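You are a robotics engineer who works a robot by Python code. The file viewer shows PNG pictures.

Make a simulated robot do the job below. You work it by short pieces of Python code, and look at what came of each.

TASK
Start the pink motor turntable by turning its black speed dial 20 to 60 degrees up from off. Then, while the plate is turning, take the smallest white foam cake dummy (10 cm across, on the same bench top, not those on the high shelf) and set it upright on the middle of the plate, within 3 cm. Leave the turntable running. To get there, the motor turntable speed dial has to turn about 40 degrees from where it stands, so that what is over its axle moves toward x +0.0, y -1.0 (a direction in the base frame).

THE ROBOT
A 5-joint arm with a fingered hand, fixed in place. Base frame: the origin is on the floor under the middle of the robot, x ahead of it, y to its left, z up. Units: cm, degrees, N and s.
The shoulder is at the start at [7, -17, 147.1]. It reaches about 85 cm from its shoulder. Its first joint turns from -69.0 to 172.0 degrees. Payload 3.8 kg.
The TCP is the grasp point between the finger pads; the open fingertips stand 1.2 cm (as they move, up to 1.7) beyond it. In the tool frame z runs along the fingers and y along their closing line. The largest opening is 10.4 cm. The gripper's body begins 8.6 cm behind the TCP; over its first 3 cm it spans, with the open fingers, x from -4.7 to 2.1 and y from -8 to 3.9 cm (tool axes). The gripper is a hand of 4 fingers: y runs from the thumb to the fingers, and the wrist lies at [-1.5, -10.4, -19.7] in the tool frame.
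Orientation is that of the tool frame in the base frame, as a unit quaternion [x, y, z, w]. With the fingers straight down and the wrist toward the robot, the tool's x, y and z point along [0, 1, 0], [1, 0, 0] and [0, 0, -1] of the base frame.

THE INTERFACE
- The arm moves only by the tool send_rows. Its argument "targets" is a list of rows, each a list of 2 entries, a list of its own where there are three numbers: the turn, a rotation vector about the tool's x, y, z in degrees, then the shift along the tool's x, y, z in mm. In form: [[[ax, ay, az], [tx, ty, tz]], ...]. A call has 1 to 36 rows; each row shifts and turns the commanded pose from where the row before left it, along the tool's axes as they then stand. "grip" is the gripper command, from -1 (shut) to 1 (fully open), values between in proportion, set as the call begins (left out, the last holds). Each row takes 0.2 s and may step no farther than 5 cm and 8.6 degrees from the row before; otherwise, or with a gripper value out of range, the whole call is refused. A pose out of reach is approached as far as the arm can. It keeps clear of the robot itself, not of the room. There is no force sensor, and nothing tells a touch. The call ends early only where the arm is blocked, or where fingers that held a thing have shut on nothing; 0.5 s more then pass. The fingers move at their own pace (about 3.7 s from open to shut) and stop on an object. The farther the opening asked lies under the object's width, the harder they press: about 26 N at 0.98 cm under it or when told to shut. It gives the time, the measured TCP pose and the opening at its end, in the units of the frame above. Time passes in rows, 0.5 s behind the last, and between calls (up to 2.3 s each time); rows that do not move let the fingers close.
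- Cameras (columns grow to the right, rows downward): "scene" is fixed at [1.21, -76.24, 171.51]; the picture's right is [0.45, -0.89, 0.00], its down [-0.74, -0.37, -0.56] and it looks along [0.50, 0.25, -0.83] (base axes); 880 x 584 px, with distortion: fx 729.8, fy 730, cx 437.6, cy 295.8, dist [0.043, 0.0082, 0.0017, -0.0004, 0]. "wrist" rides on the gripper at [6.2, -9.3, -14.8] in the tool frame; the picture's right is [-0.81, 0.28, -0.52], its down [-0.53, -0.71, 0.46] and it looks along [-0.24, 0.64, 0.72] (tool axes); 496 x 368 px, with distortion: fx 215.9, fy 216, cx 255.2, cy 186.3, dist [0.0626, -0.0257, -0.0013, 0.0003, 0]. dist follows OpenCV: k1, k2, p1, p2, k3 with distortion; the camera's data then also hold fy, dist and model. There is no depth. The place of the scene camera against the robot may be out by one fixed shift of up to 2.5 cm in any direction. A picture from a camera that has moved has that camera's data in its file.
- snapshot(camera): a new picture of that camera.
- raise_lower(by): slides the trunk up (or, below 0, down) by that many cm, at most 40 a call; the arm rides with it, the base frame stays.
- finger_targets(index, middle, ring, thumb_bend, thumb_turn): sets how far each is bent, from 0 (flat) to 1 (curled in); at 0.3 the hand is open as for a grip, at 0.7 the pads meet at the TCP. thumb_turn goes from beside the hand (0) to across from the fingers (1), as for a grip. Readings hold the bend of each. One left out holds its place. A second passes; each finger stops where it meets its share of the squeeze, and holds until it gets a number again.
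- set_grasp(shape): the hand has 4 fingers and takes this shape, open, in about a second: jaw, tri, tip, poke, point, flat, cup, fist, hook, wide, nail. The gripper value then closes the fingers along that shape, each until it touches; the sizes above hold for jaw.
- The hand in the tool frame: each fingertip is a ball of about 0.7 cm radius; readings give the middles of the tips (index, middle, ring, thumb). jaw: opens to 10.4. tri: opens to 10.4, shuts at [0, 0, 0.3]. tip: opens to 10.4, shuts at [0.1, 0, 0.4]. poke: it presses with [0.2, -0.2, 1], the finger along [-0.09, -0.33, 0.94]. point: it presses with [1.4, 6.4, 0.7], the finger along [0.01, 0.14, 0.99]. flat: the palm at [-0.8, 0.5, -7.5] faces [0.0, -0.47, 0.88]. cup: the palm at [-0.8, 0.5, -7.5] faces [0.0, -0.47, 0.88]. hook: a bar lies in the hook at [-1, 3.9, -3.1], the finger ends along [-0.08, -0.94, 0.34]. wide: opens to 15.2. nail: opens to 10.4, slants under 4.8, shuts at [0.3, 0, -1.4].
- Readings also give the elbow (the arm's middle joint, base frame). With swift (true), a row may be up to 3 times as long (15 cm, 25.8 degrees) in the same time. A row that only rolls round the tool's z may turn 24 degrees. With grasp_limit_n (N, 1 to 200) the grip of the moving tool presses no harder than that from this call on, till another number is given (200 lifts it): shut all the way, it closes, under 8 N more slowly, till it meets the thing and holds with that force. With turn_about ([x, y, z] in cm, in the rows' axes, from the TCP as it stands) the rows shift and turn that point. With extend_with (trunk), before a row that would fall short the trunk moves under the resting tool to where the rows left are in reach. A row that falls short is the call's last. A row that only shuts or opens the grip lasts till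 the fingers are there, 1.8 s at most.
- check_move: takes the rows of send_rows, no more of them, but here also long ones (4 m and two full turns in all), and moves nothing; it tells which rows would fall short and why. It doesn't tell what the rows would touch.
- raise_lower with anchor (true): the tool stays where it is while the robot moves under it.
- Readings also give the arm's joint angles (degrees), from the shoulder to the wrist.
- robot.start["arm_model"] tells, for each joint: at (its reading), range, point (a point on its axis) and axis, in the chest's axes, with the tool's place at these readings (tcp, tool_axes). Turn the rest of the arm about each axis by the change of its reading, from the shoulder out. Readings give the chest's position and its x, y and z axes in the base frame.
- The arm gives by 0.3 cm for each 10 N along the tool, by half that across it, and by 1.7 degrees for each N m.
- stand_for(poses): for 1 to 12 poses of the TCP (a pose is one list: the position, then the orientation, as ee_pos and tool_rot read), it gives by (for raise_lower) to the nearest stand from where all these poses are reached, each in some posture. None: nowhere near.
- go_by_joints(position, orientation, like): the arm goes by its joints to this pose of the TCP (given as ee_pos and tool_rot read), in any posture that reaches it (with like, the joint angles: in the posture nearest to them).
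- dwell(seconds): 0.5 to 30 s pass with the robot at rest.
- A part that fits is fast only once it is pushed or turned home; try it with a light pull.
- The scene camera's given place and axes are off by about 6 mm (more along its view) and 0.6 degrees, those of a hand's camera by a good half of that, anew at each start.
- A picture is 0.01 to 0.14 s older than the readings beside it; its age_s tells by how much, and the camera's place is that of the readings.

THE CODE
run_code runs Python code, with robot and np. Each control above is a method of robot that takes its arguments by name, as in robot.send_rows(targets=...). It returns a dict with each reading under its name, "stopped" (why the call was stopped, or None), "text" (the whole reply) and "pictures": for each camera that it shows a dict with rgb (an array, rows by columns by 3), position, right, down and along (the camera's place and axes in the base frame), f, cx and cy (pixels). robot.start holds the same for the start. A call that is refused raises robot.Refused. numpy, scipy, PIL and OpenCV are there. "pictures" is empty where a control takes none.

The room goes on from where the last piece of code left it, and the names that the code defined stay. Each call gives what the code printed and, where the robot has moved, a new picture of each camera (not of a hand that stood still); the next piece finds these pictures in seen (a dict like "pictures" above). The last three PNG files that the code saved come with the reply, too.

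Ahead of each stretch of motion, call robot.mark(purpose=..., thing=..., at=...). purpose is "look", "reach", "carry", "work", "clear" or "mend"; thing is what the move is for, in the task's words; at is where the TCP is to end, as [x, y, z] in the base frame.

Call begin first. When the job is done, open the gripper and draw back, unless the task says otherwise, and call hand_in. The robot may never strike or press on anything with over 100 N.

Request:
begin()

```text
The code runs in /workdir/runs/start0.
time_s: 0.0
ee_pos: [40.87, -28.67, 112.94]
tool_rot: [0.707, 0.707, -0.001, 0.0]
finger_gap: 10.36
shape: jaw
bend: [0.3, 0.3, 0.3, 0.3, 0.97]
fingertips: [[0.66, 5.81, 0.32], [-1.09, 5.92, 0.35], [-2.86, 5.9, -0.05], [-0.01, -5.84, 0.2]]
joint angles: [-53.0, 127.2, 0.0, 133.6, 0.0, -43.6, 127.2]
elbow: [25.26, -43.89, 157.13]
trunk travel left (down, up): [-92.3, 1.7]
chest position: [0.05, -0.02, 147.17]
chest axes: [[1.0, 0.0, 0.0], [0.0, 1.0, 0.0002], [0.0, -0.0002, 1.0]]
at 0 s; pictures: scene, wrist
```

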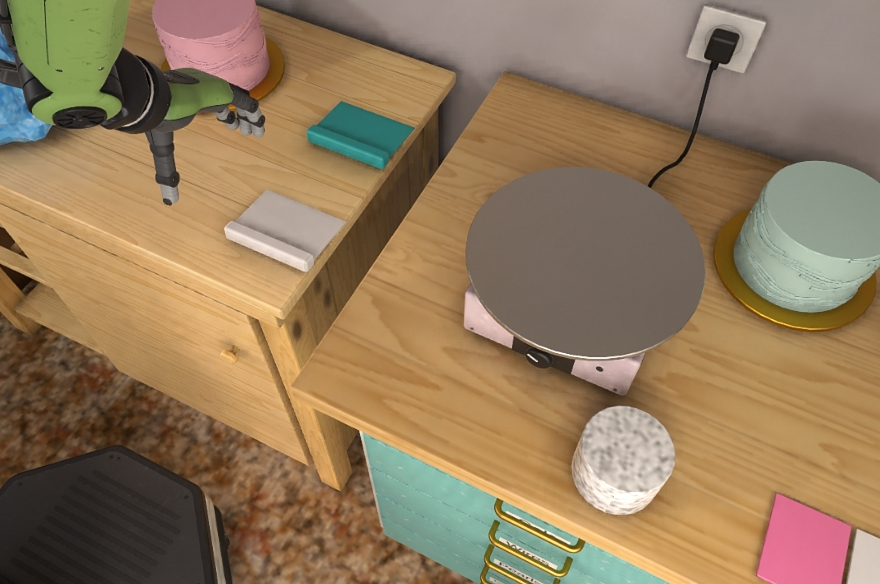

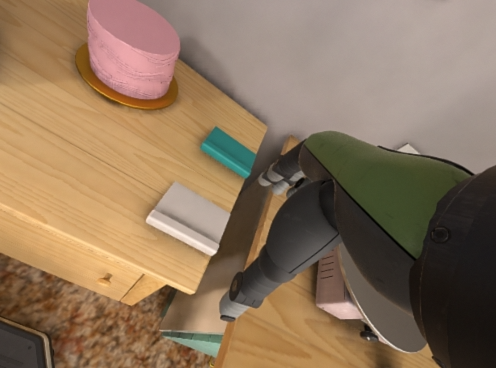

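```python
import json, cv2
from PIL import Image
s=robot.start
for k,v in s.items():
    if k!='pictures': print(k, v)
for c,p in s['pictures'].items():
    print(c,{k:v for k,v in p.items() if k!='rgb'})
sc=s['pictures']['scene']['rgb']; wr=s['pictures']['wrist']['rgb']
Image.fromarray(sc[270:420,440:670]).resize((1380,900),Image.BICUBIC).save('a.png')
Image.fromarray(wr).resize((1488,1104),Image.BICUBIC).save('b.png')
Image.fromarray(sc).resize((1760,1168),Image.BICUBIC).save('c.png')
```

```text
stopped None
text time_s: 0.0
ee_pos: [40.87, -28.67, 112.94]
tool_rot: [0.707, 0.707, -0.001, 0.0]
finger_gap: 10.36
shape: jaw
bend: [0.3, 0.3, 0.3, 0.3, 0.97]
fingertips: [[0.66, 5.81, 0.32], [-1.09, 5.92, 0.35], [-2.86, 5.9, -0.05], [-0.01, -5.84, 0.2]]
joint angles: [-53.0, 127.2, 0.0, 133.6, 0.0, -43.6, 127.2]
elbow: [25.26, -43.89, 157.13]
trunk travel left (down, up): [-92.3, 1.7]
chest position: [0.05, -0.02, 147.17]
chest axes: [[1.0, 0.0, 0.0], [0.0, 1.0, 0.0002], [0.0, -0.0002, 1.0]]
time_s 0.0
ee_pos [40.87, -28.67, 112.94]
tool_rot [0.707, 0.707, -0.001, 0.0]
finger_gap 10.36
shape jaw
bend [0.3, 0.3, 0.3, 0.3, 0.97]
fingertips [[0.66, 5.81, 0.32], [-1.09, 5.92, 0.35], [-2.86, 5.9, -0.05], [-0.01, -5.84, 0.2]]
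joint angles [-53.0, 127.2, 0.0, 133.6, 0.0, -43.6, 127.2]
elbow [25.26, -43.89, 157.13]
trunk travel left (down, up) [-92.3, 1.7]
chest position [0.05, -0.02, 147.17]
chest axes [[1.0, 0.0, 0.0], [0.0, 1.0, 0.0002], [0.0, -0.0002, 1.0]]
arm_model {'at': [-52.99, 127.24, 0.0, 133.64, 0.0, -43.64, 127.24], 'range': [[-66.0, 170.0], [-23.0, 147.0], [0.0, 0.0], [2.0, 144.0], [0.0, 0.0], [-115.0, 115.0], [-172.0, 172.0]], 'point': [[6.99, -10.01, 0.01], [6.99, -16.92, 0.01], [11.92, -25.03, 3.72], [25.18, -43.95, 10.02], [28.38, -40.68, 1.64], [30.35, -30.09, -14.34], [33.66, -30.09, -18.74]], 'axis': [[0.0, -1.0, 0.0002], [-0.602, 0.0002, 0.7985], [0.0, 0.0, 0.0], [0.6357, 0.6053, 0.4791], [0.0, 0.0, 0.0], [0.6357, 0.6053, 0.4791], [0.6019, -0.0001, -0.7985]], 'slides': [False, False, False, False, False, False, False], 'tcp': [40.79, -28.59, -34.07], 'tool_axes': [[-0.0001, 1.0, -0.0002], [1.0, 0.0001, 0.0002], [0.0002, -0.0002, -1.0]]}
scene {'position': array([  1.21, -76.24, 171.51]), 'right': array([ 0.4466, -0.8948,  0.    ]), 'down': array([-0.7427, -0.3707, -0.5577]), 'along': array([ 0.499 ,  0.249 , -0.8301]), 'f': 729.8, 'cx': 437.6, 'cy': 295.8, 'fy': 730.0, 'dist': array([ 0.043 ,  0.0082,  0.0017, -0.0004,  0.    ]), 'model': 'radial', 'age_s': 0.035}
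wrist {'position': array([ 31.57, -22.43, 127.68]), 'right': array([ 0.276 , -0.8097,  0.5179]), 'down': array([-0.7123, -0.534 , -0.4554]), 'along': array([ 0.6454, -0.2432, -0.7241]), 'f': 215.9, 'cx': 255.2, 'cy': 186.3, 'fy': 216.0, 'dist': array([ 0.0626, -0.0257, -0.0013,  0.0003,  0.    ]), 'model': 'radial', 'age_s': 0.046}
at 0 s; pictures: a.png, b.png, c.png
```

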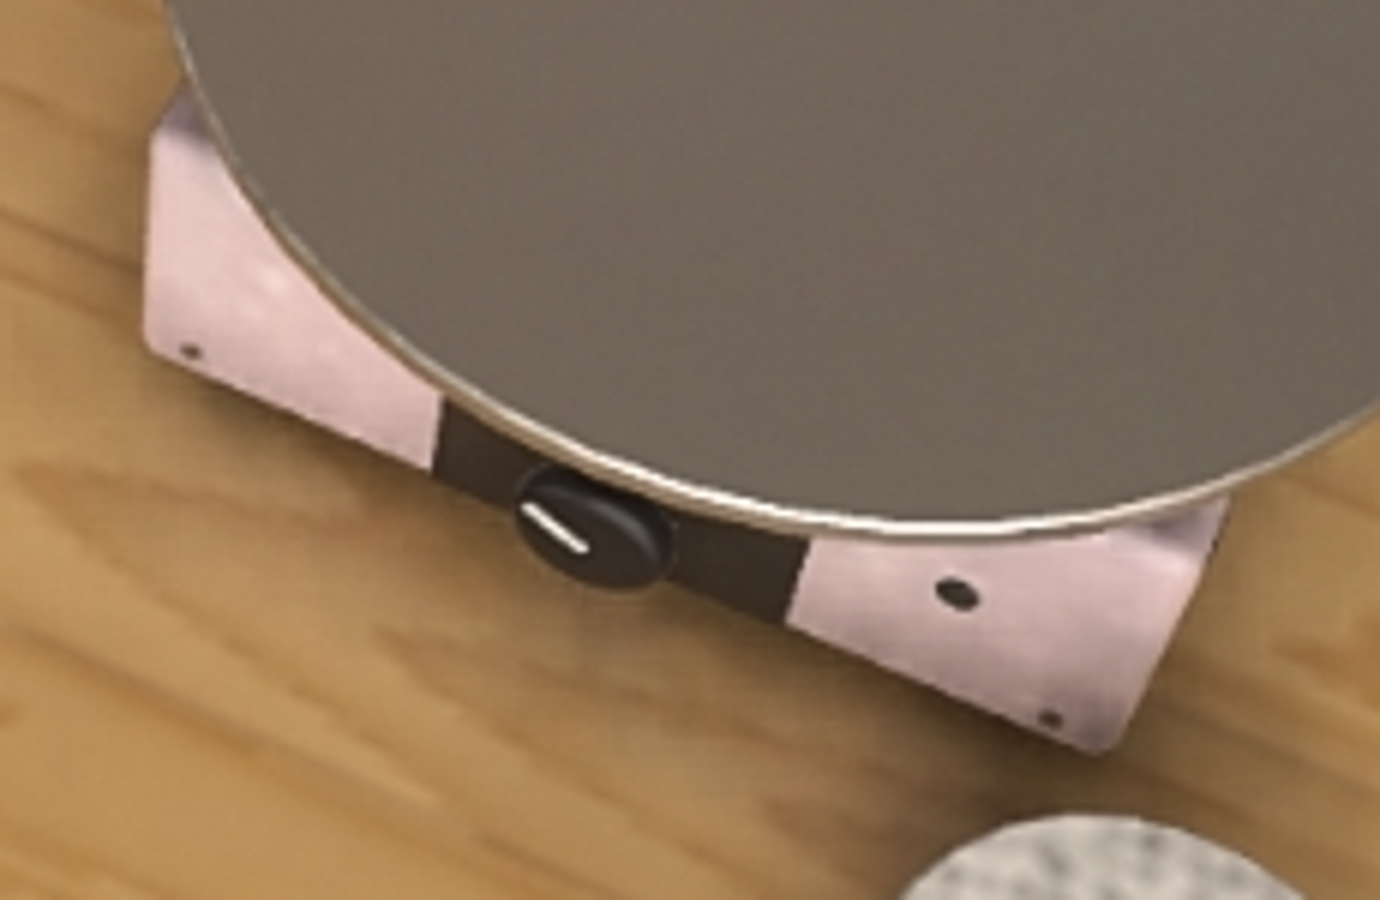

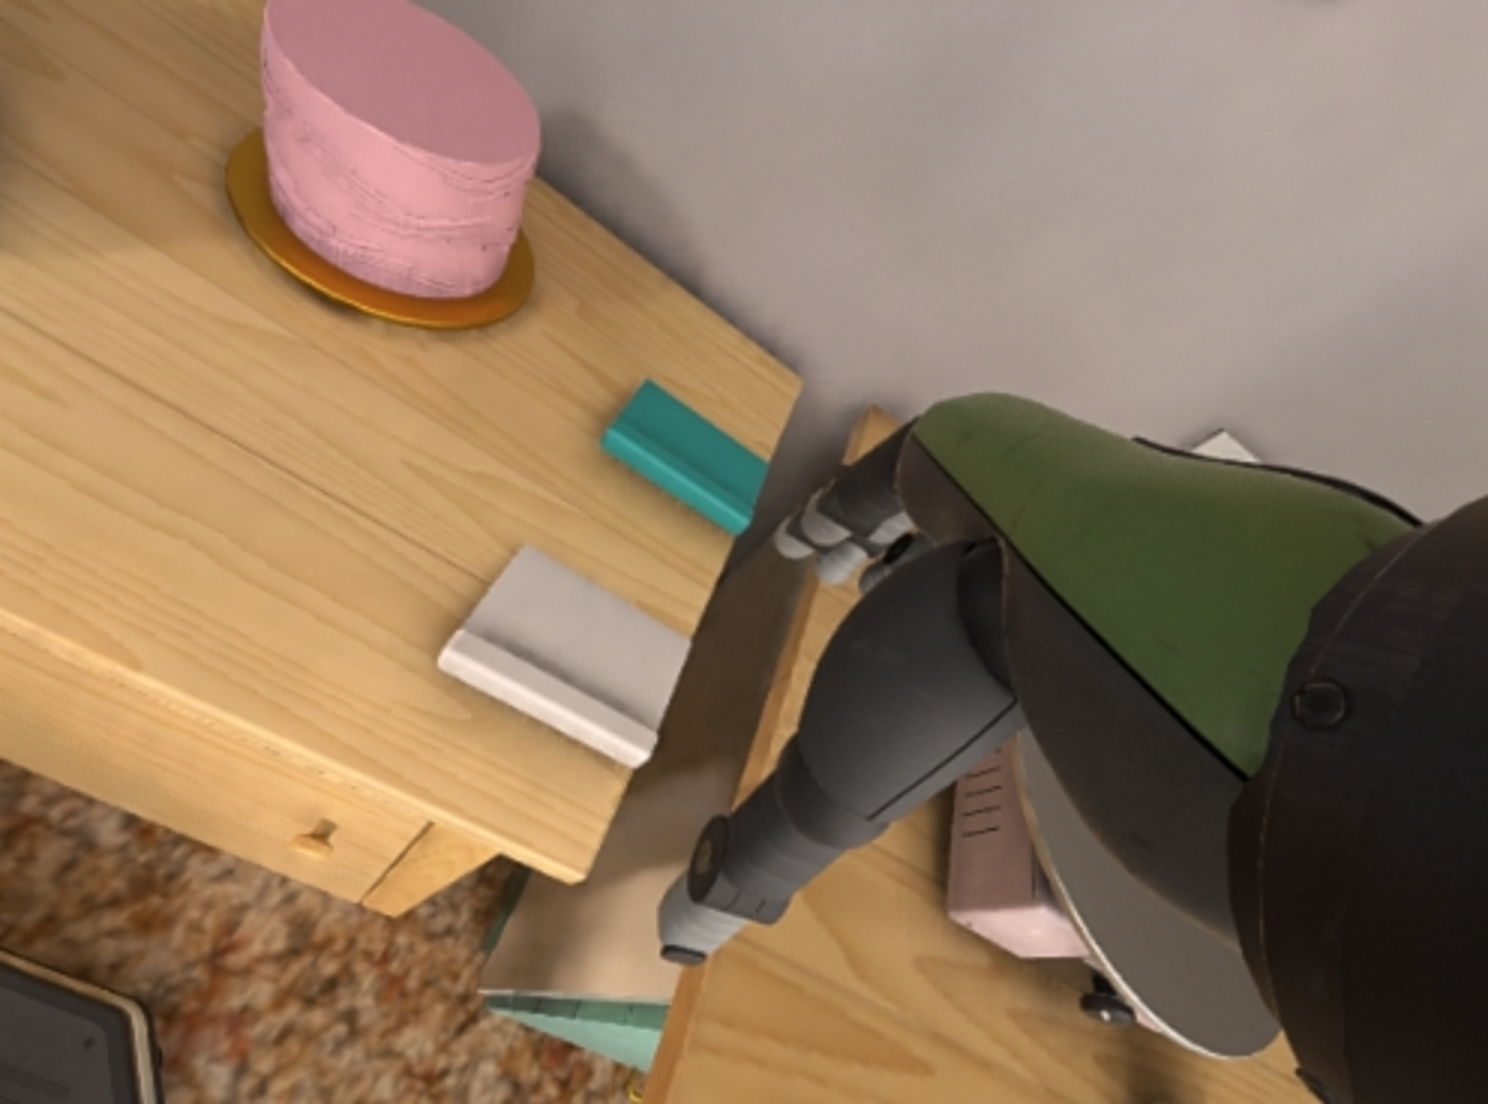

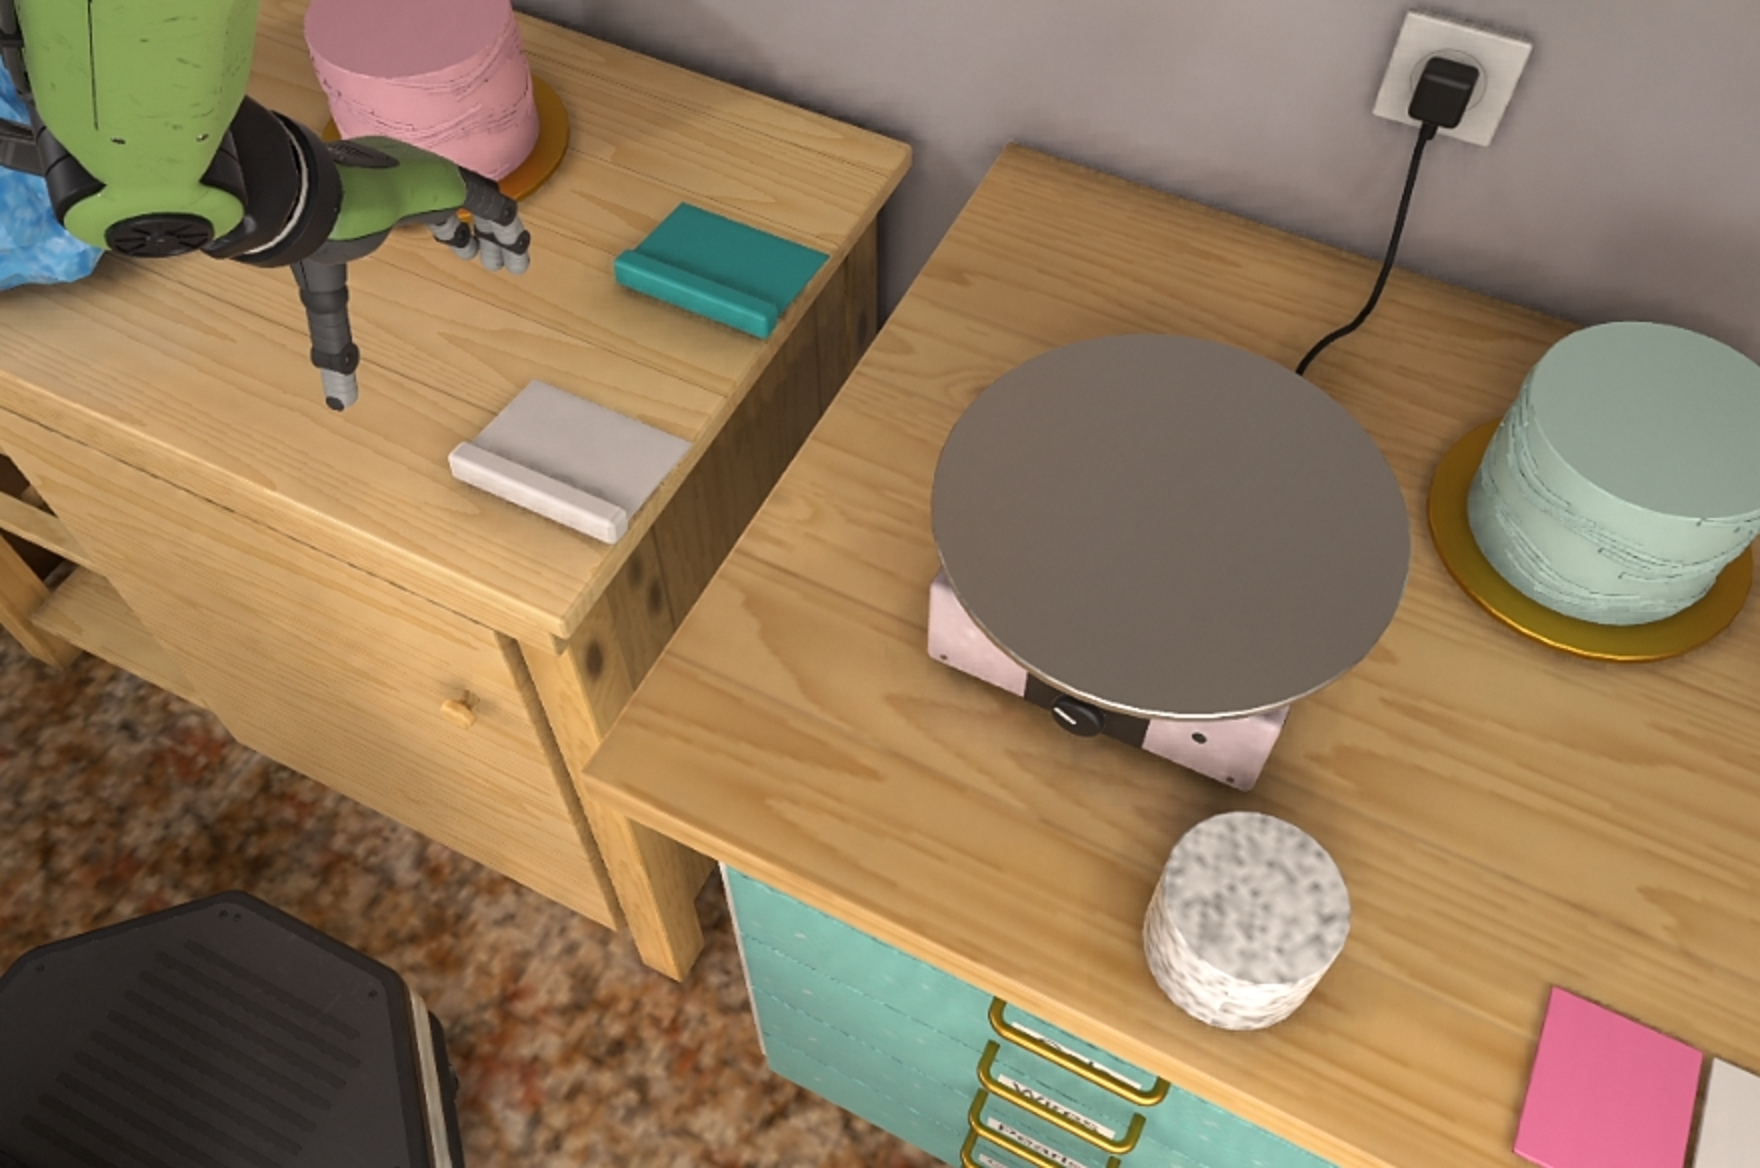

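```python
from scipy.spatial.transform import Rotation as Rot
from scipy.optimize import least_squares
def KD(p): return np.array([[p['f'],0,p['cx']],[0,p['fy'],p['cy']],[0,0,1.]]), np.array(p['dist'],float)
def Rc(p): return np.array([p['right'],p['down'],p['along']],float)
def ray(p,uv):
    K,D=KD(p); n=cv2.undistortPoints(np.array([[uv]],float),K,D)[0,0]
    d=Rc(p).T@np.array([n[0],n[1],1]); return np.array(p['position'],float), d/np.linalg.norm(d)
def proj(p,X):
    K,D=KD(p); X=np.atleast_2d(np.array(X,float)); c=(X-np.array(p['position']))@Rc(p).T
    return cv2.projectPoints(c,np.zeros(3),np.zeros(3),K,D)[0][:,0]
def atz(p,uv,z):
    o,d=ray(p,uv); return o+d*(z-o[2])/d[2]
def tri(*obs):
    A=np.zeros((3,3));b=np.zeros(3);rs=[ray(p,uv) for p,uv in obs]
    for o,d in rs:
        M=np.eye(3)-np.outer(d,d);A+=M;b+=M@o
    X=np.linalg.solve(A,b); return X,[round(float(np.linalg.norm(np.cross(X-o,d))),2) for o,d in rs]
def crop(p,x0,y0,x1,y1,k,name,pts=()):
    im=np.array(Image.fromarray(p['rgb'][y0:y1,x0:x1]).resize(((x1-x0)*k,(y1-y0)*k),Image.BICUBIC))
    for u,v in pts: cv2.circle(im,(int(round((u-x0+.5)*k)),int(round((v-y0+.5)*k))),3,(255,0,0),-1)
    Image.fromarray(im).save(name)
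S0=s['pictures']['scene'];W0=s['pictures']['wrist']
np.set_printoptions(precision=2,suppress=True)
h=lambda u,v,k:((u)/k-.5,(v)/k-.5)
for n,a,b in [('Lbench FR',h(566,636,2),h(583,880,3)),('Lbench BR',h(910,148,2),h(802,382,3)),('Rbench BL',h(1010,143,2),h(873,405,3)),('tt BL',h(930,656,2),h(950,918,3)),('dial',h(1077,717,2),h(1105,1010,3)),('screw',h(943,657,2),h(968,922,3)),('knob',h(458,712,2),h(312,845,3)),('teal',h(683,203,2),h(648,380,3)),('white',h(533,381,2),h(527,546,3)),('white2',h(692,443,2),h(692,641,3))]:
    print(n,*tri((S0,a),(W0,b)))
R0=Rot.from_quat(s['tool_rot']).as_matrix()
tips=np.array(s['ee_pos'])+np.array(s['fingertips'])@R0.T
print(tips, proj(S0,tips),proj(W0,tips))
crop(S0,130,70,290,220,7,'a.png',proj(S0,tips))
crop(W0,200,140,400,368,5,'b.png',proj(W0,tips))
crop(S0,550,390,700,530,7,'c.png')
```

```text
Lbench FR [ 39.99 -32.98  85.86] [0.1, 0.1]
Lbench BR [ 95.31 -32.61  85.95] [0.76, 0.76]
Rbench BL [ 97.53 -41.05  87.84] [0.82, 0.82]
tt BL [ 47.13 -57.13  89.88] [0.22, 0.22]
dial [ 45.34 -67.81  93.32] [0.15, 0.15]
screw [ 47.14 -58.08  90.56] [0.14, 0.14]
knob [ 39.12 -18.41  64.76] [0.05, 0.05]
teal [ 79.11 -19.16  87.12] [0.8, 0.8]
white [ 56.33 -19.57  88.44] [0.42, 0.42]
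white2 [ 57.17 -32.84  87.42] [0.39, 0.39]
[[ 46.68 -28.01 112.61]
 [ 46.79 -29.76 112.58]
 [ 46.77 -31.53 112.99]
 [ 35.03 -28.68 112.75]] [[237.08 130.95]
 [250.56 135.45]
 [262.86 137.94]
 [177.45 201.42]] [[263.87 177.27]
 [277.42 185.81]
 [292.94 193.21]
 [229.39 301.68]]
at 0 s; pictures: a.png, b.png, c.png
```

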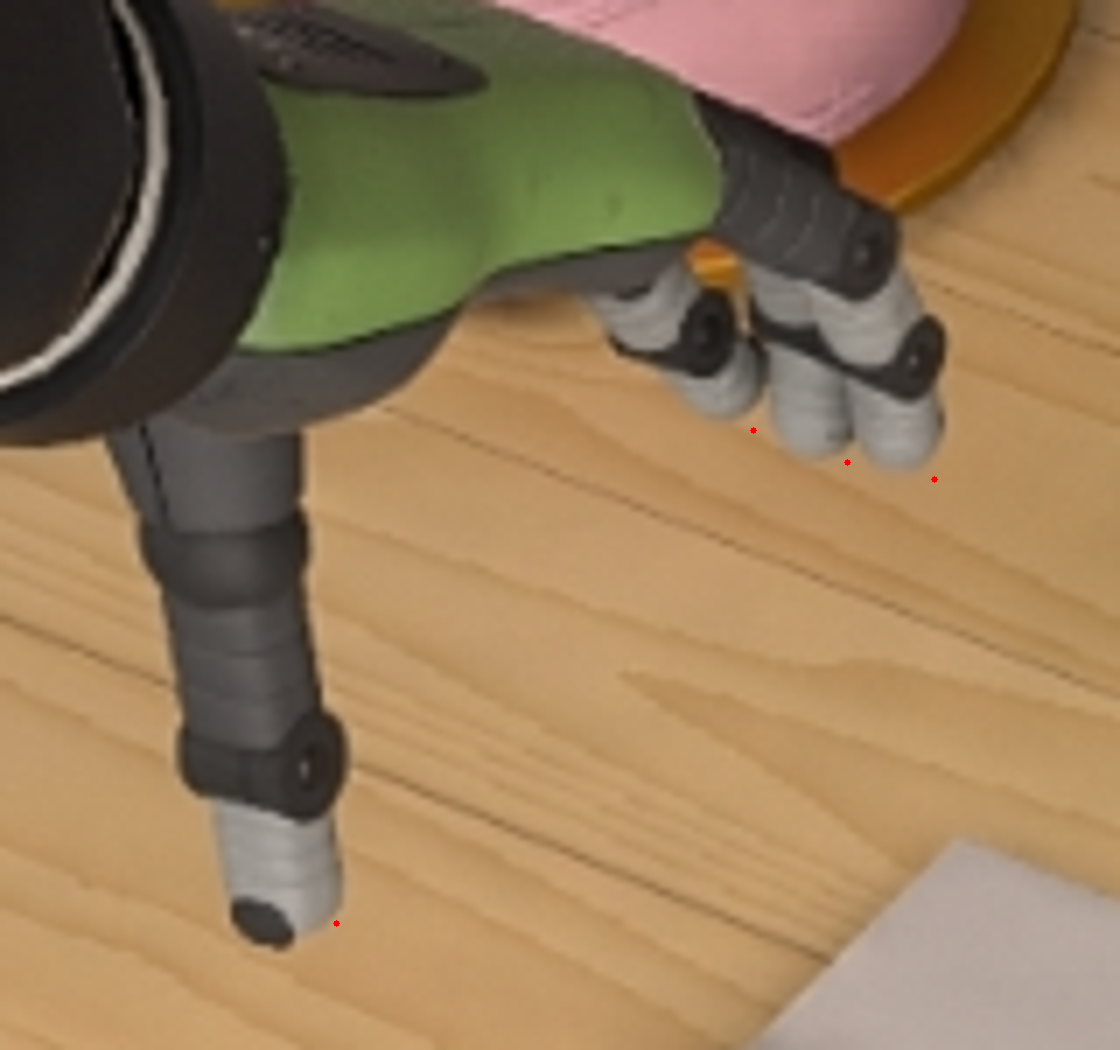

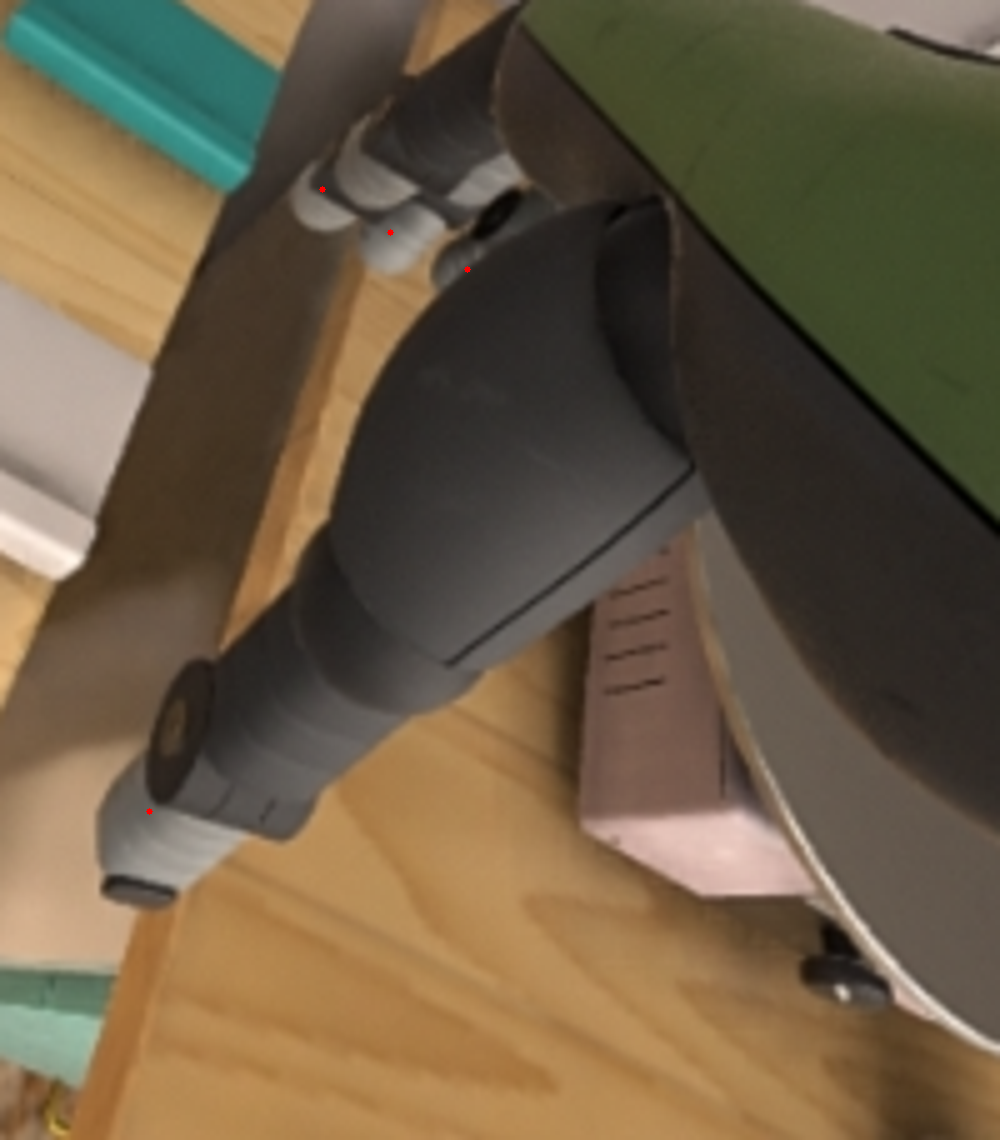

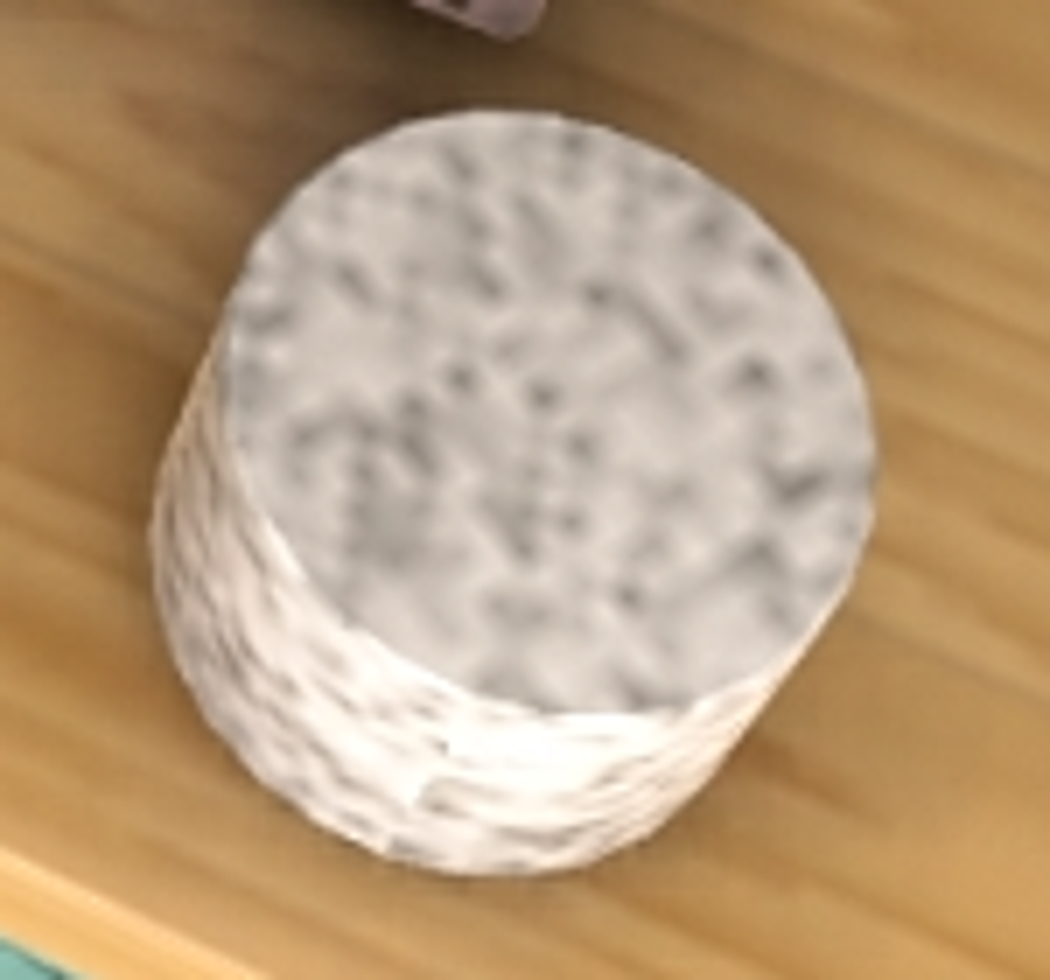

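```python
def cp(x0,y0,k): return lambda u,v:(x0+u/k-.5,y0+v/k-.5)
a=cp(130,70,7)
tipobs=[a(716,385),a(810,418),a(898,428),a(285,880)]
c=cp(550,390,7)
dtop=[c(*q) for q in [(510,110),(400,130),(300,192),(240,285),(226,400),(262,510),(350,622),(450,685),(570,714),(690,708),(790,655),(860,555),(876,460),(840,325),(760,215),(640,136)]]
dbot=[c(*q) for q in [(152,560),(175,660),(240,755),(330,828),(420,868),(500,877),(580,867),(650,835)]]
c2=cp(0,0,2)
crop(S0,455,155,715,400,5,'a.png')
crop(W0,300,270,440,368,10,'b.png')
crop(S0,505,330,580,385,16,'c.png')
def fitc(p,uvs,z):
    P=np.array([atz(p,q,z) for q in uvs])[:,:2]
    r=least_squares(lambda x:np.linalg.norm(P-x[:2],axis=1)-x[2],[*P.mean(0),5]);return r.x,np.abs(r.fun).max()
for z in (88,90,92,94,96,98,100): print(z,fitc(S0,dtop,z),fitc(S0,dbot,z))
```

```text
88 (array([ 42.02, -81.5 ,   5.49]), np.float64(0.05646047955022393)) (array([ 38.42, -81.04,   5.09]), np.float64(0.03007161984762874))
90 (array([ 41.04, -81.38,   5.36]), np.float64(0.05510829467068845)) (array([ 37.53, -80.93,   4.97]), np.float64(0.029351427819811704))
92 (array([ 40.06, -81.25,   5.23]), np.float64(0.05375610978934553)) (array([ 36.64, -80.81,   4.85]), np.float64(0.028631235715323555))
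94 (array([ 39.09, -81.12,   5.09]), np.float64(0.052403924928297485)) (array([ 35.75, -80.7 ,   4.73]), np.float64(0.027911043666500213))
96 (array([ 38.11, -81.  ,   4.96]), np.float64(0.05105174004230584)) (array([ 34.86, -80.58,   4.61]), np.float64(0.02719085157208312))
98 (array([ 37.13, -80.87,   4.83]), np.float64(0.04969955517339031)) (array([ 33.97, -80.47,   4.48]), np.float64(0.026470659520189344))
100 (array([ 36.16, -80.75,   4.7 ]), np.float64(0.04834737029227387)) (array([ 33.08, -80.35,   4.36]), np.float64(0.02575046743031617))
at 0 s; pictures: a.png, b.png, c.png
```

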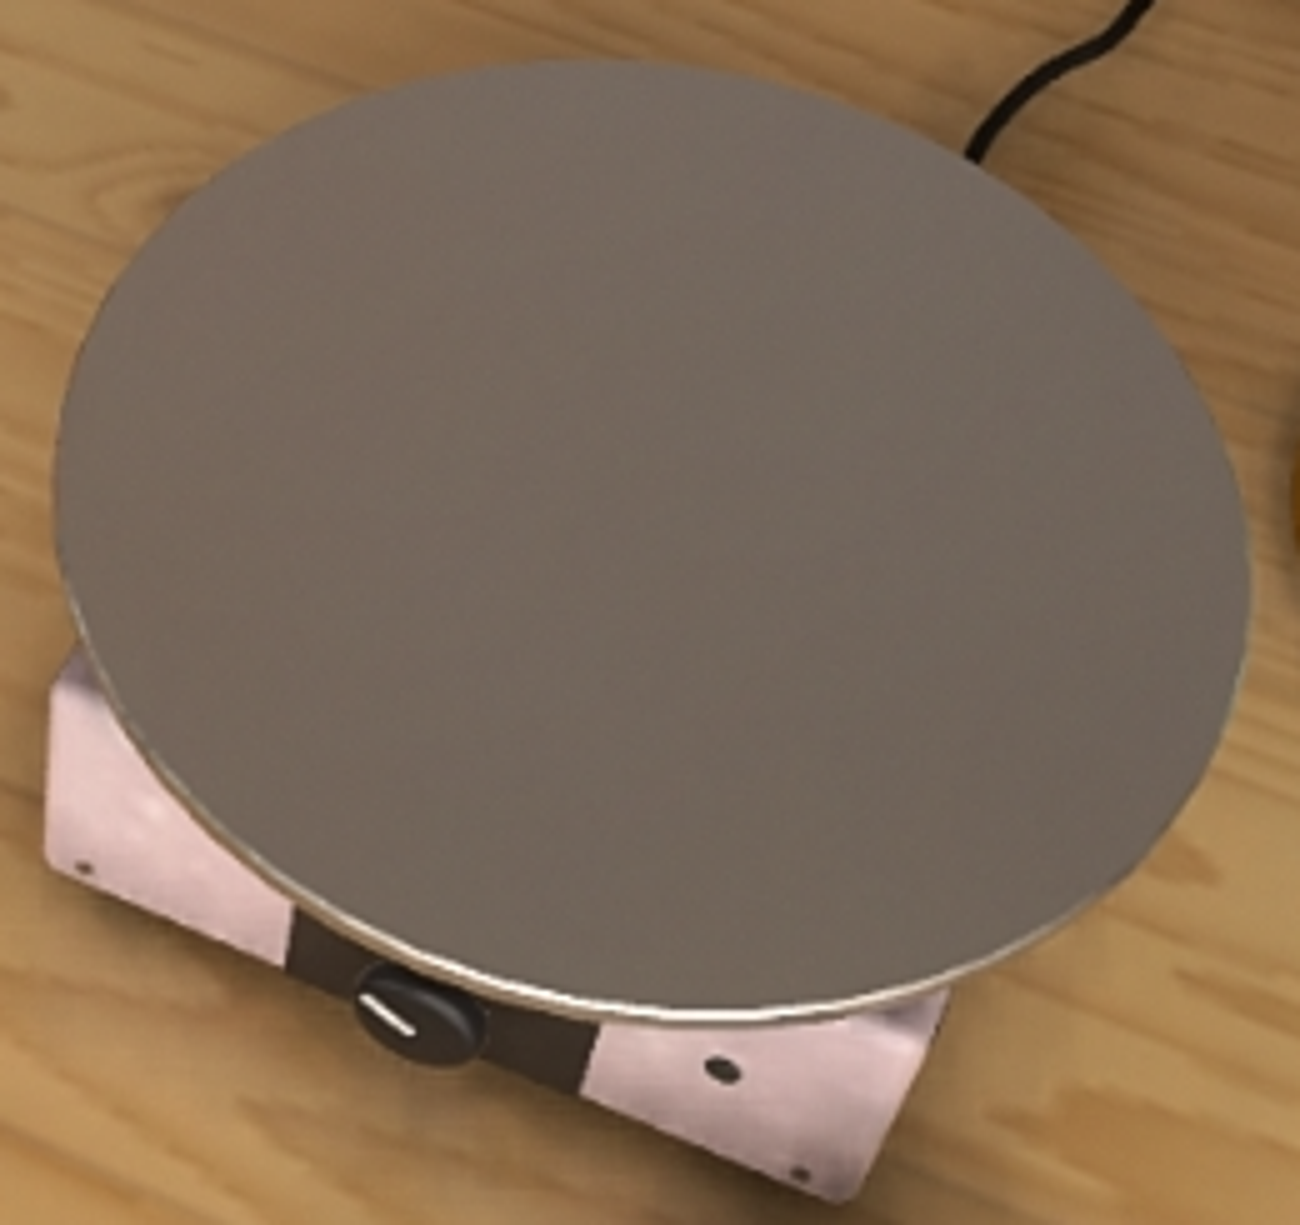

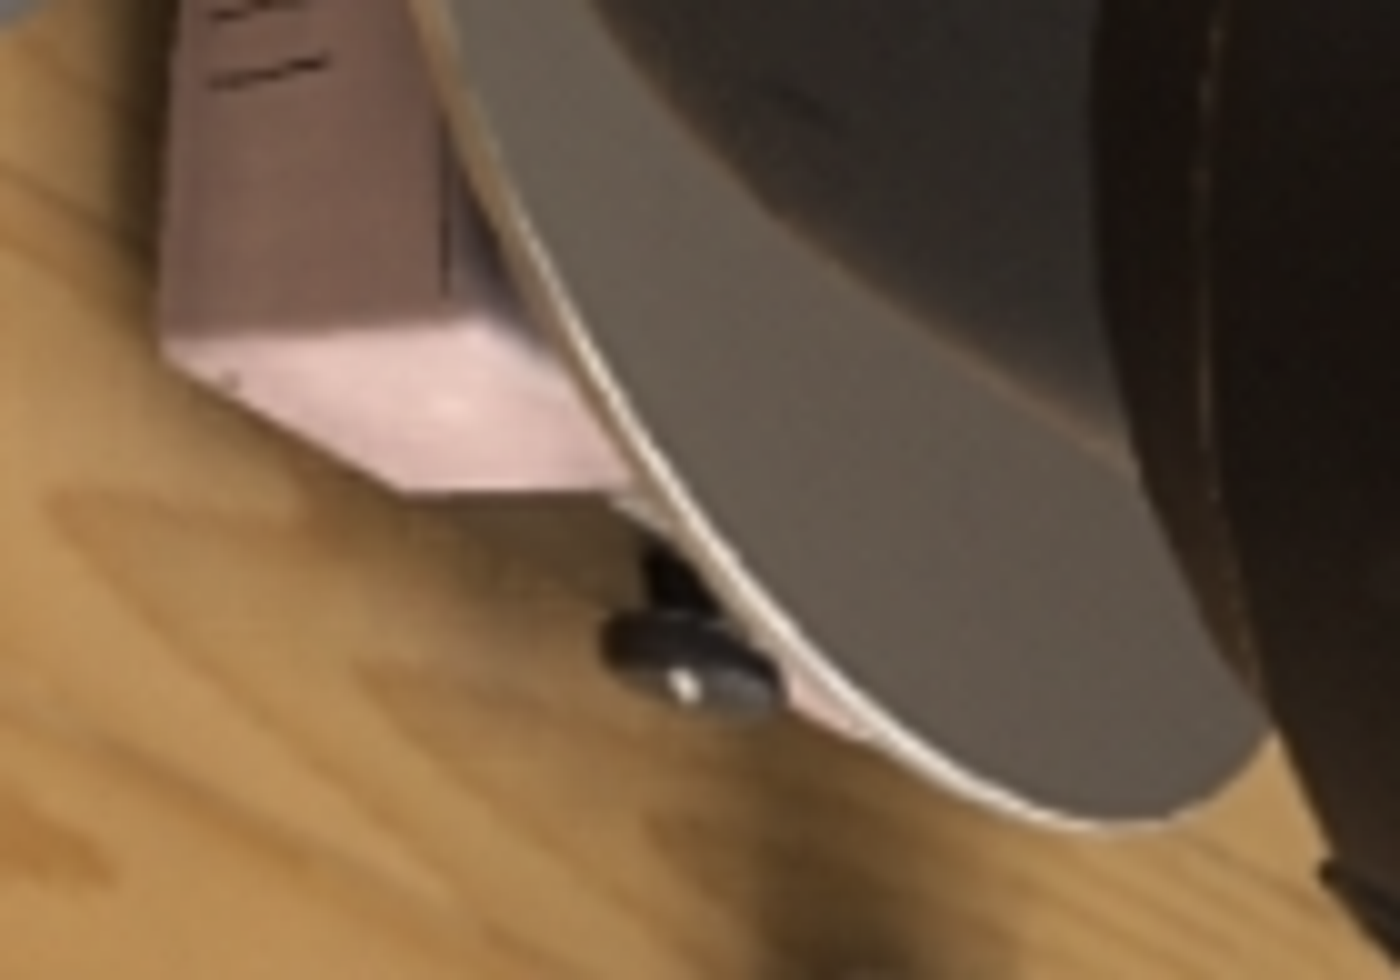

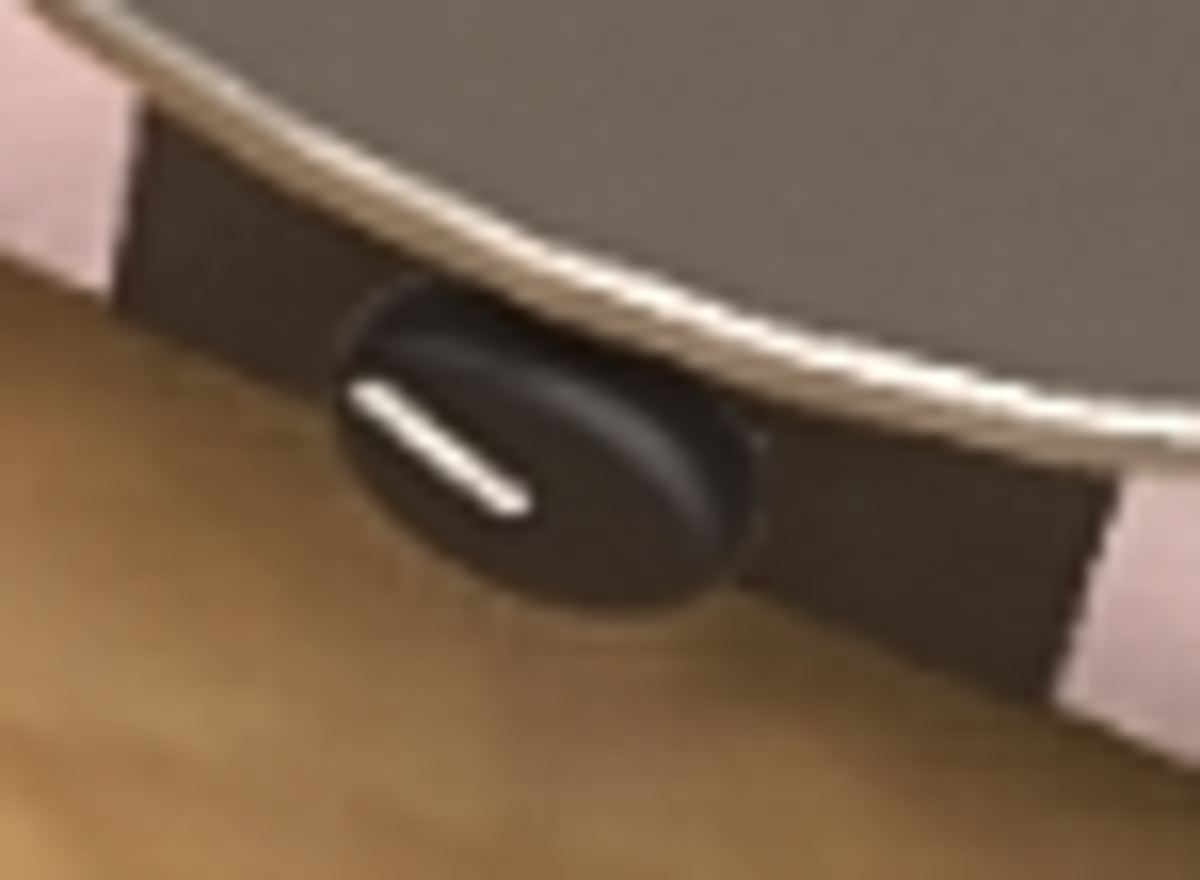

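```python
a5=cp(455,155,5); b10=cp(300,270,10); c16=cp(505,330,16)
plateS=[a5(*q) for q in [(620,58),(400,88),(220,175),(100,315),(53,480),(80,620),(165,770),(300,888),(450,966),(600,1006),(750,1014),(900,990),(1050,925),(1190,795),(1250,590),(1205,400),(1090,250),(970,160),(800,88)]]
plateW=[b10(*q) for q in [(440,0),(480,150),(560,310),(650,460),(770,620),(900,742),(1020,808),(1130,825),(1220,790),(1270,730)]]
pairs={'LFR':(h(566,636,2),h(583,880,3),2.),'LBR':(h(910,148,2),h(802,382,3),1.5),'RBL':(h(1010,143,2),h(873,405,3),1),
'screw':(a5(85,867),b10(232,381),.6),'knob':(h(458,712,2),h(312,845,3),1),'teal':(h(683,203,2),h(648,380,3),.7),'white':(h(533,381,2),h(527,546,3),.7),'white2':(h(692,443,2),h(692,641,3),.7),
'mark':(c16(440,447),b10(684,686),.5),'panelBL':(c16(108,303),b10(403,492),.7)}
def adj(p,x,pos_local=False):
    q=dict(p); R=Rc(p); R2=Rot.from_rotvec(np.radians(x[3:6])).as_matrix()@R
    q['right'],q['down'],q['along']=R2
    q['position']=np.array(p['position'])+(R.T@x[:3] if pos_local else x[:3]); return q
names=list(pairs)
def circ_res(p,uvs,cx,cy,z,r): 
    P=np.array([atz(p,q,z) for q in uvs]); return np.hypot(P[:,0]-cx,P[:,1]-cy)-r
def res(x):
    S=adj(S0,x[:6]);W=adj(W0,x[6:12],True);r=[x[:3]/1.3,x[3:6]/.4,x[6:9]/.25,x[9:12]/.25]
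    r.append((proj(S,tips)-np.array(tipobs)).ravel()/1.5)
    pl=x[12:16];du=x[16:20]
    r+= [circ_res(S,plateS,*pl)/.1,circ_res(W,plateW,*pl)/.2,circ_res(S,dtop,du[0],du[1],du[3],5)/.1,circ_res(S,dbot,du[0],du[1],du[2],5)/.1]
    for i,n in enumerate(names):
        X=x[20+3*i:23+3*i];u,v,sg=pairs[n];r+=[(proj(S,X)[0]-u)/sg,(proj(W,X)[0]-v)/sg]
    r.append([(x[20+3*names.index('RBL')+2]-du[2])/.2])
    return np.concatenate(r)
x0=np.concatenate([np.zeros(12),[58,-68,99,15],[38,-81,88,95]]+[tri((S0,pairs[n][0]),(W0,pairs[n][1]))[0] for n in names])
r=least_squares(res,x0);x=r.x;sd=np.sqrt(np.diag(np.linalg.inv(r.jac.T@r.jac)))
print(r.cost,x[:6],x[6:12],'plate',x[12:16],sd[12:16],'dummy',x[16:20],sd[16:20])
for i,n in enumerate(names):print(n,x[20+3*i:23+3*i],sd[20+3*i:23+3*i])
S=adj(S0,x[:6]);xS=x[:6].copy();zb=x[18]
zs=x[20+3*names.index('screw')+2]
print('screws',atz(S,a5(85,867),zs),atz(S,a5(800,1173),zs))
print('bench front',atz(S,h(584,771,2),zb),atz(S,h(1440,1140,2),zb), 'cake',atz(S,h(1590,540,2),zb))

AM=s['arm_model'];JI=[0,1,3,5,6]
q0=np.array(AM['at'])[JI];PT=np.array(AM['point'])[JI];AX=np.array(AM['axis'])[JI];AX/=np.linalg.norm(AX,axis=1)[:,None]
RG=np.array(AM['range'])[JI];CH=np.array(s['chest position'])
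def rod(a,t):
    K=np.array([[0,-a[2],a[1]],[a[2],0,-a[0]],[-a[1],a[0],0]]);return np.eye(3)+np.sin(t)*K+(1-np.cos(t))*K@K
def fk(q,cz):
    R=np.eye(3);t=np.zeros(3);pts=[];c=np.array([CH[0],CH[1],cz])
    for i in range(5):
        pts.append(R@PT[i]+t+c)
        Ri=rod(AX[i],np.radians(q[i]-q0[i]));t=t+R@(PT[i]-Ri@PT[i]);R=R@Ri
    return R@np.array(AM['tcp'])+t+c,R@np.array(AM['tool_axes']).T,np.array(pts)
print(fk(q0,CH[2])); print(fk([0,0,0,0,0],CH[2]))
```

```text
7.4628291899066665 [ 0.79 -0.36 -0.49  0.52  0.17  0.04] [-0.08 -0.13 -0.15 -0.14  0.07 -0.18] plate [ 58.48 -68.32  98.27  14.6 ] [0.31 0.28 0.32 0.12] dummy [ 38.47 -81.48  86.91  94.66] [0.32 0.34 0.48 0.4 ]
LFR [ 40.31 -33.06  84.17] [0.34 0.33 0.72]
LBR [ 95.73 -32.67  85.02] [1.03 0.47 0.9 ]
RBL [ 98.01 -41.13  86.93] [0.55 0.36 0.47]
screw [ 47.25 -58.61  89.82] [0.25 0.24 0.37]
knob [ 39.58 -17.79  61.67] [0.32 0.4  0.83]
teal [ 80.07 -18.92  85.71] [0.56 0.37 0.57]
white [ 57.48 -19.06  86.14] [0.36 0.32 0.51]
white2 [ 57.88 -32.91  85.83] [0.31 0.24 0.44]
mark [ 44.93 -67.64  93.13] [0.25 0.28 0.35]
panelBL [ 47.21 -64.3   89.06] [0.26 0.27 0.39]
screws [ 47.25 -58.61  89.82] [ 47.21 -77.96  89.82]
bench front [ 30.95 -41.04  86.91] [ 33.24 -95.25  86.91] cake [ 77.74 -94.22  86.91]
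(array([ 40.84, -28.61, 113.1 ]), array([[-0.,  1.,  0.],
       [ 1.,  0., -0.],
       [-0.,  0., -1.]]), array([[  7.04, -10.03, 147.18],
       [  7.04, -16.94, 147.18],
       [ 25.23, -43.97, 157.19],
       [ 30.4 , -30.11, 132.83],
       [ 33.71, -30.11, 128.43]]))
(array([  3.51, -15.46,  62.84]), array([[-0. ,  0.8, -0.6],
       [ 1. , -0. , -0. ],
       [-0. , -0.6, -0.8]]), array([[  7.04, -10.03, 147.18],
       [  7.04, -16.94, 147.18],
       [ 10.01, -16.95, 113.23],
       [  7.04, -16.96,  84.88],
       [  7.04, -16.96,  79.38]]))
at 0 s; pictures: none, as the robot has not moved
```

```python
def ik6(p,R,seed):
    def f(v):
        P,Q,_=fk(v[:5],v[5]);return np.concatenate([P-p,Rot.from_matrix(R.T@Q).as_rotvec()*30])
    r=least_squares(f,np.clip(seed,np.r_[RG[:,0],55]+1e-3,np.r_[RG[:,1],148.8]-1e-3),bounds=(np.r_[RG[:,0],55],np.r_[RG[:,1],148.8]),max_nfev=60)
    return r.x,np.linalg.norm(r.fun)
rng=np.random.default_rng(0)
def allik(p,R,n=15):
    out=[]
    for i in range(n):
        v,e=ik6(p,R,np.r_[rng.uniform(RG[:,0],RG[:,1]),rng.uniform(90,148)])
        if e<.05 and not any(np.abs(v-o).max()<2 for o in out): out.append(v)
    return out
E=lambda ax,d:Rot.from_euler(ax,d,degrees=True).as_matrix()
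Rh=np.array([[0,0,1],[0,-1,0],[1,0,0.]]).T
D=np.array([45.4,-68.3,93.])
for pitch in (0,20,35):
  for roll in (-20,0,20,40,60,90):
    R=E('y',pitch)@E('x',roll)@Rh
    print(pitch,roll,[(v.round(0).tolist(),fk(v[:5],v[5])[2][2].round(0).tolist()) for v in allik(D,R,10)])
```

```text
0 -20 []
0 0 []
0 20 [([126.0, 47.0, 45.0, -85.0, 80.0, 56.0], [24.0, -42.0, 72.0])]
0 40 [([126.0, 48.0, 42.0, -94.0, 95.0, 60.0], [23.0, -42.0, 76.0])]
0 60 [([-27.0, 73.0, 69.0, 3.0, -133.0, 127.0], [5.0, -49.0, 116.0]), ([131.0, 49.0, 33.0, -100.0, 109.0, 64.0], [22.0, -43.0, 81.0])]
0 90 [([143.0, 53.0, 10.0, -100.0, 127.0, 71.0], [17.0, -44.0, 89.0]), ([-37.0, 85.0, 62.0, 28.0, -95.0, 123.0], [8.0, -51.0, 119.0])]
20 -20 []
20 0 [([119.0, 49.0, 51.0, -89.0, 55.0, 61.0], [25.0, -43.0, 74.0])]
20 20 [([17.0, 41.0, 15.0, 16.0, 139.0, 144.0], [17.0, -39.0, 121.0]), ([113.0, 52.0, 56.0, -100.0, 73.0, 66.0], [25.0, -44.0, 77.0])]
20 40 [([111.0, 53.0, 53.0, -108.0, 90.0, 71.0], [25.0, -44.0, 81.0]), ([-47.0, 92.0, 79.0, -16.0, -131.0, 126.0], [10.0, -51.0, 125.0])]
20 60 [([-56.0, 100.0, 72.0, 0.0, -104.0, 127.0], [14.0, -50.0, 128.0]), ([113.0, 53.0, 45.0, -113.0, 104.0, 75.0], [25.0, -44.0, 86.0])]
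20 90 [([123.0, 55.0, 23.0, -113.0, 125.0, 81.0], [22.0, -45.0, 94.0])]
35 -20 [([123.0, 49.0, 46.0, -87.0, 28.0, 62.0], [24.0, -43.0, 77.0])]
35 0 [([109.0, 52.0, 58.0, -98.0, 50.0, 69.0], [26.0, -44.0, 78.0])]
35 20 [([-58.0, 102.0, 80.0, -25.0, -141.0, 127.0], [14.0, -50.0, 128.0]), ([101.0, 55.0, 61.0, -107.0, 69.0, 75.0], [26.0, -45.0, 81.0])]
35 40 [([98.0, 55.0, 58.0, -114.0, 86.0, 80.0], [26.0, -45.0, 85.0])]
35 60 []
35 90 []
at 0 s; pictures: none, as the robot has not moved
```

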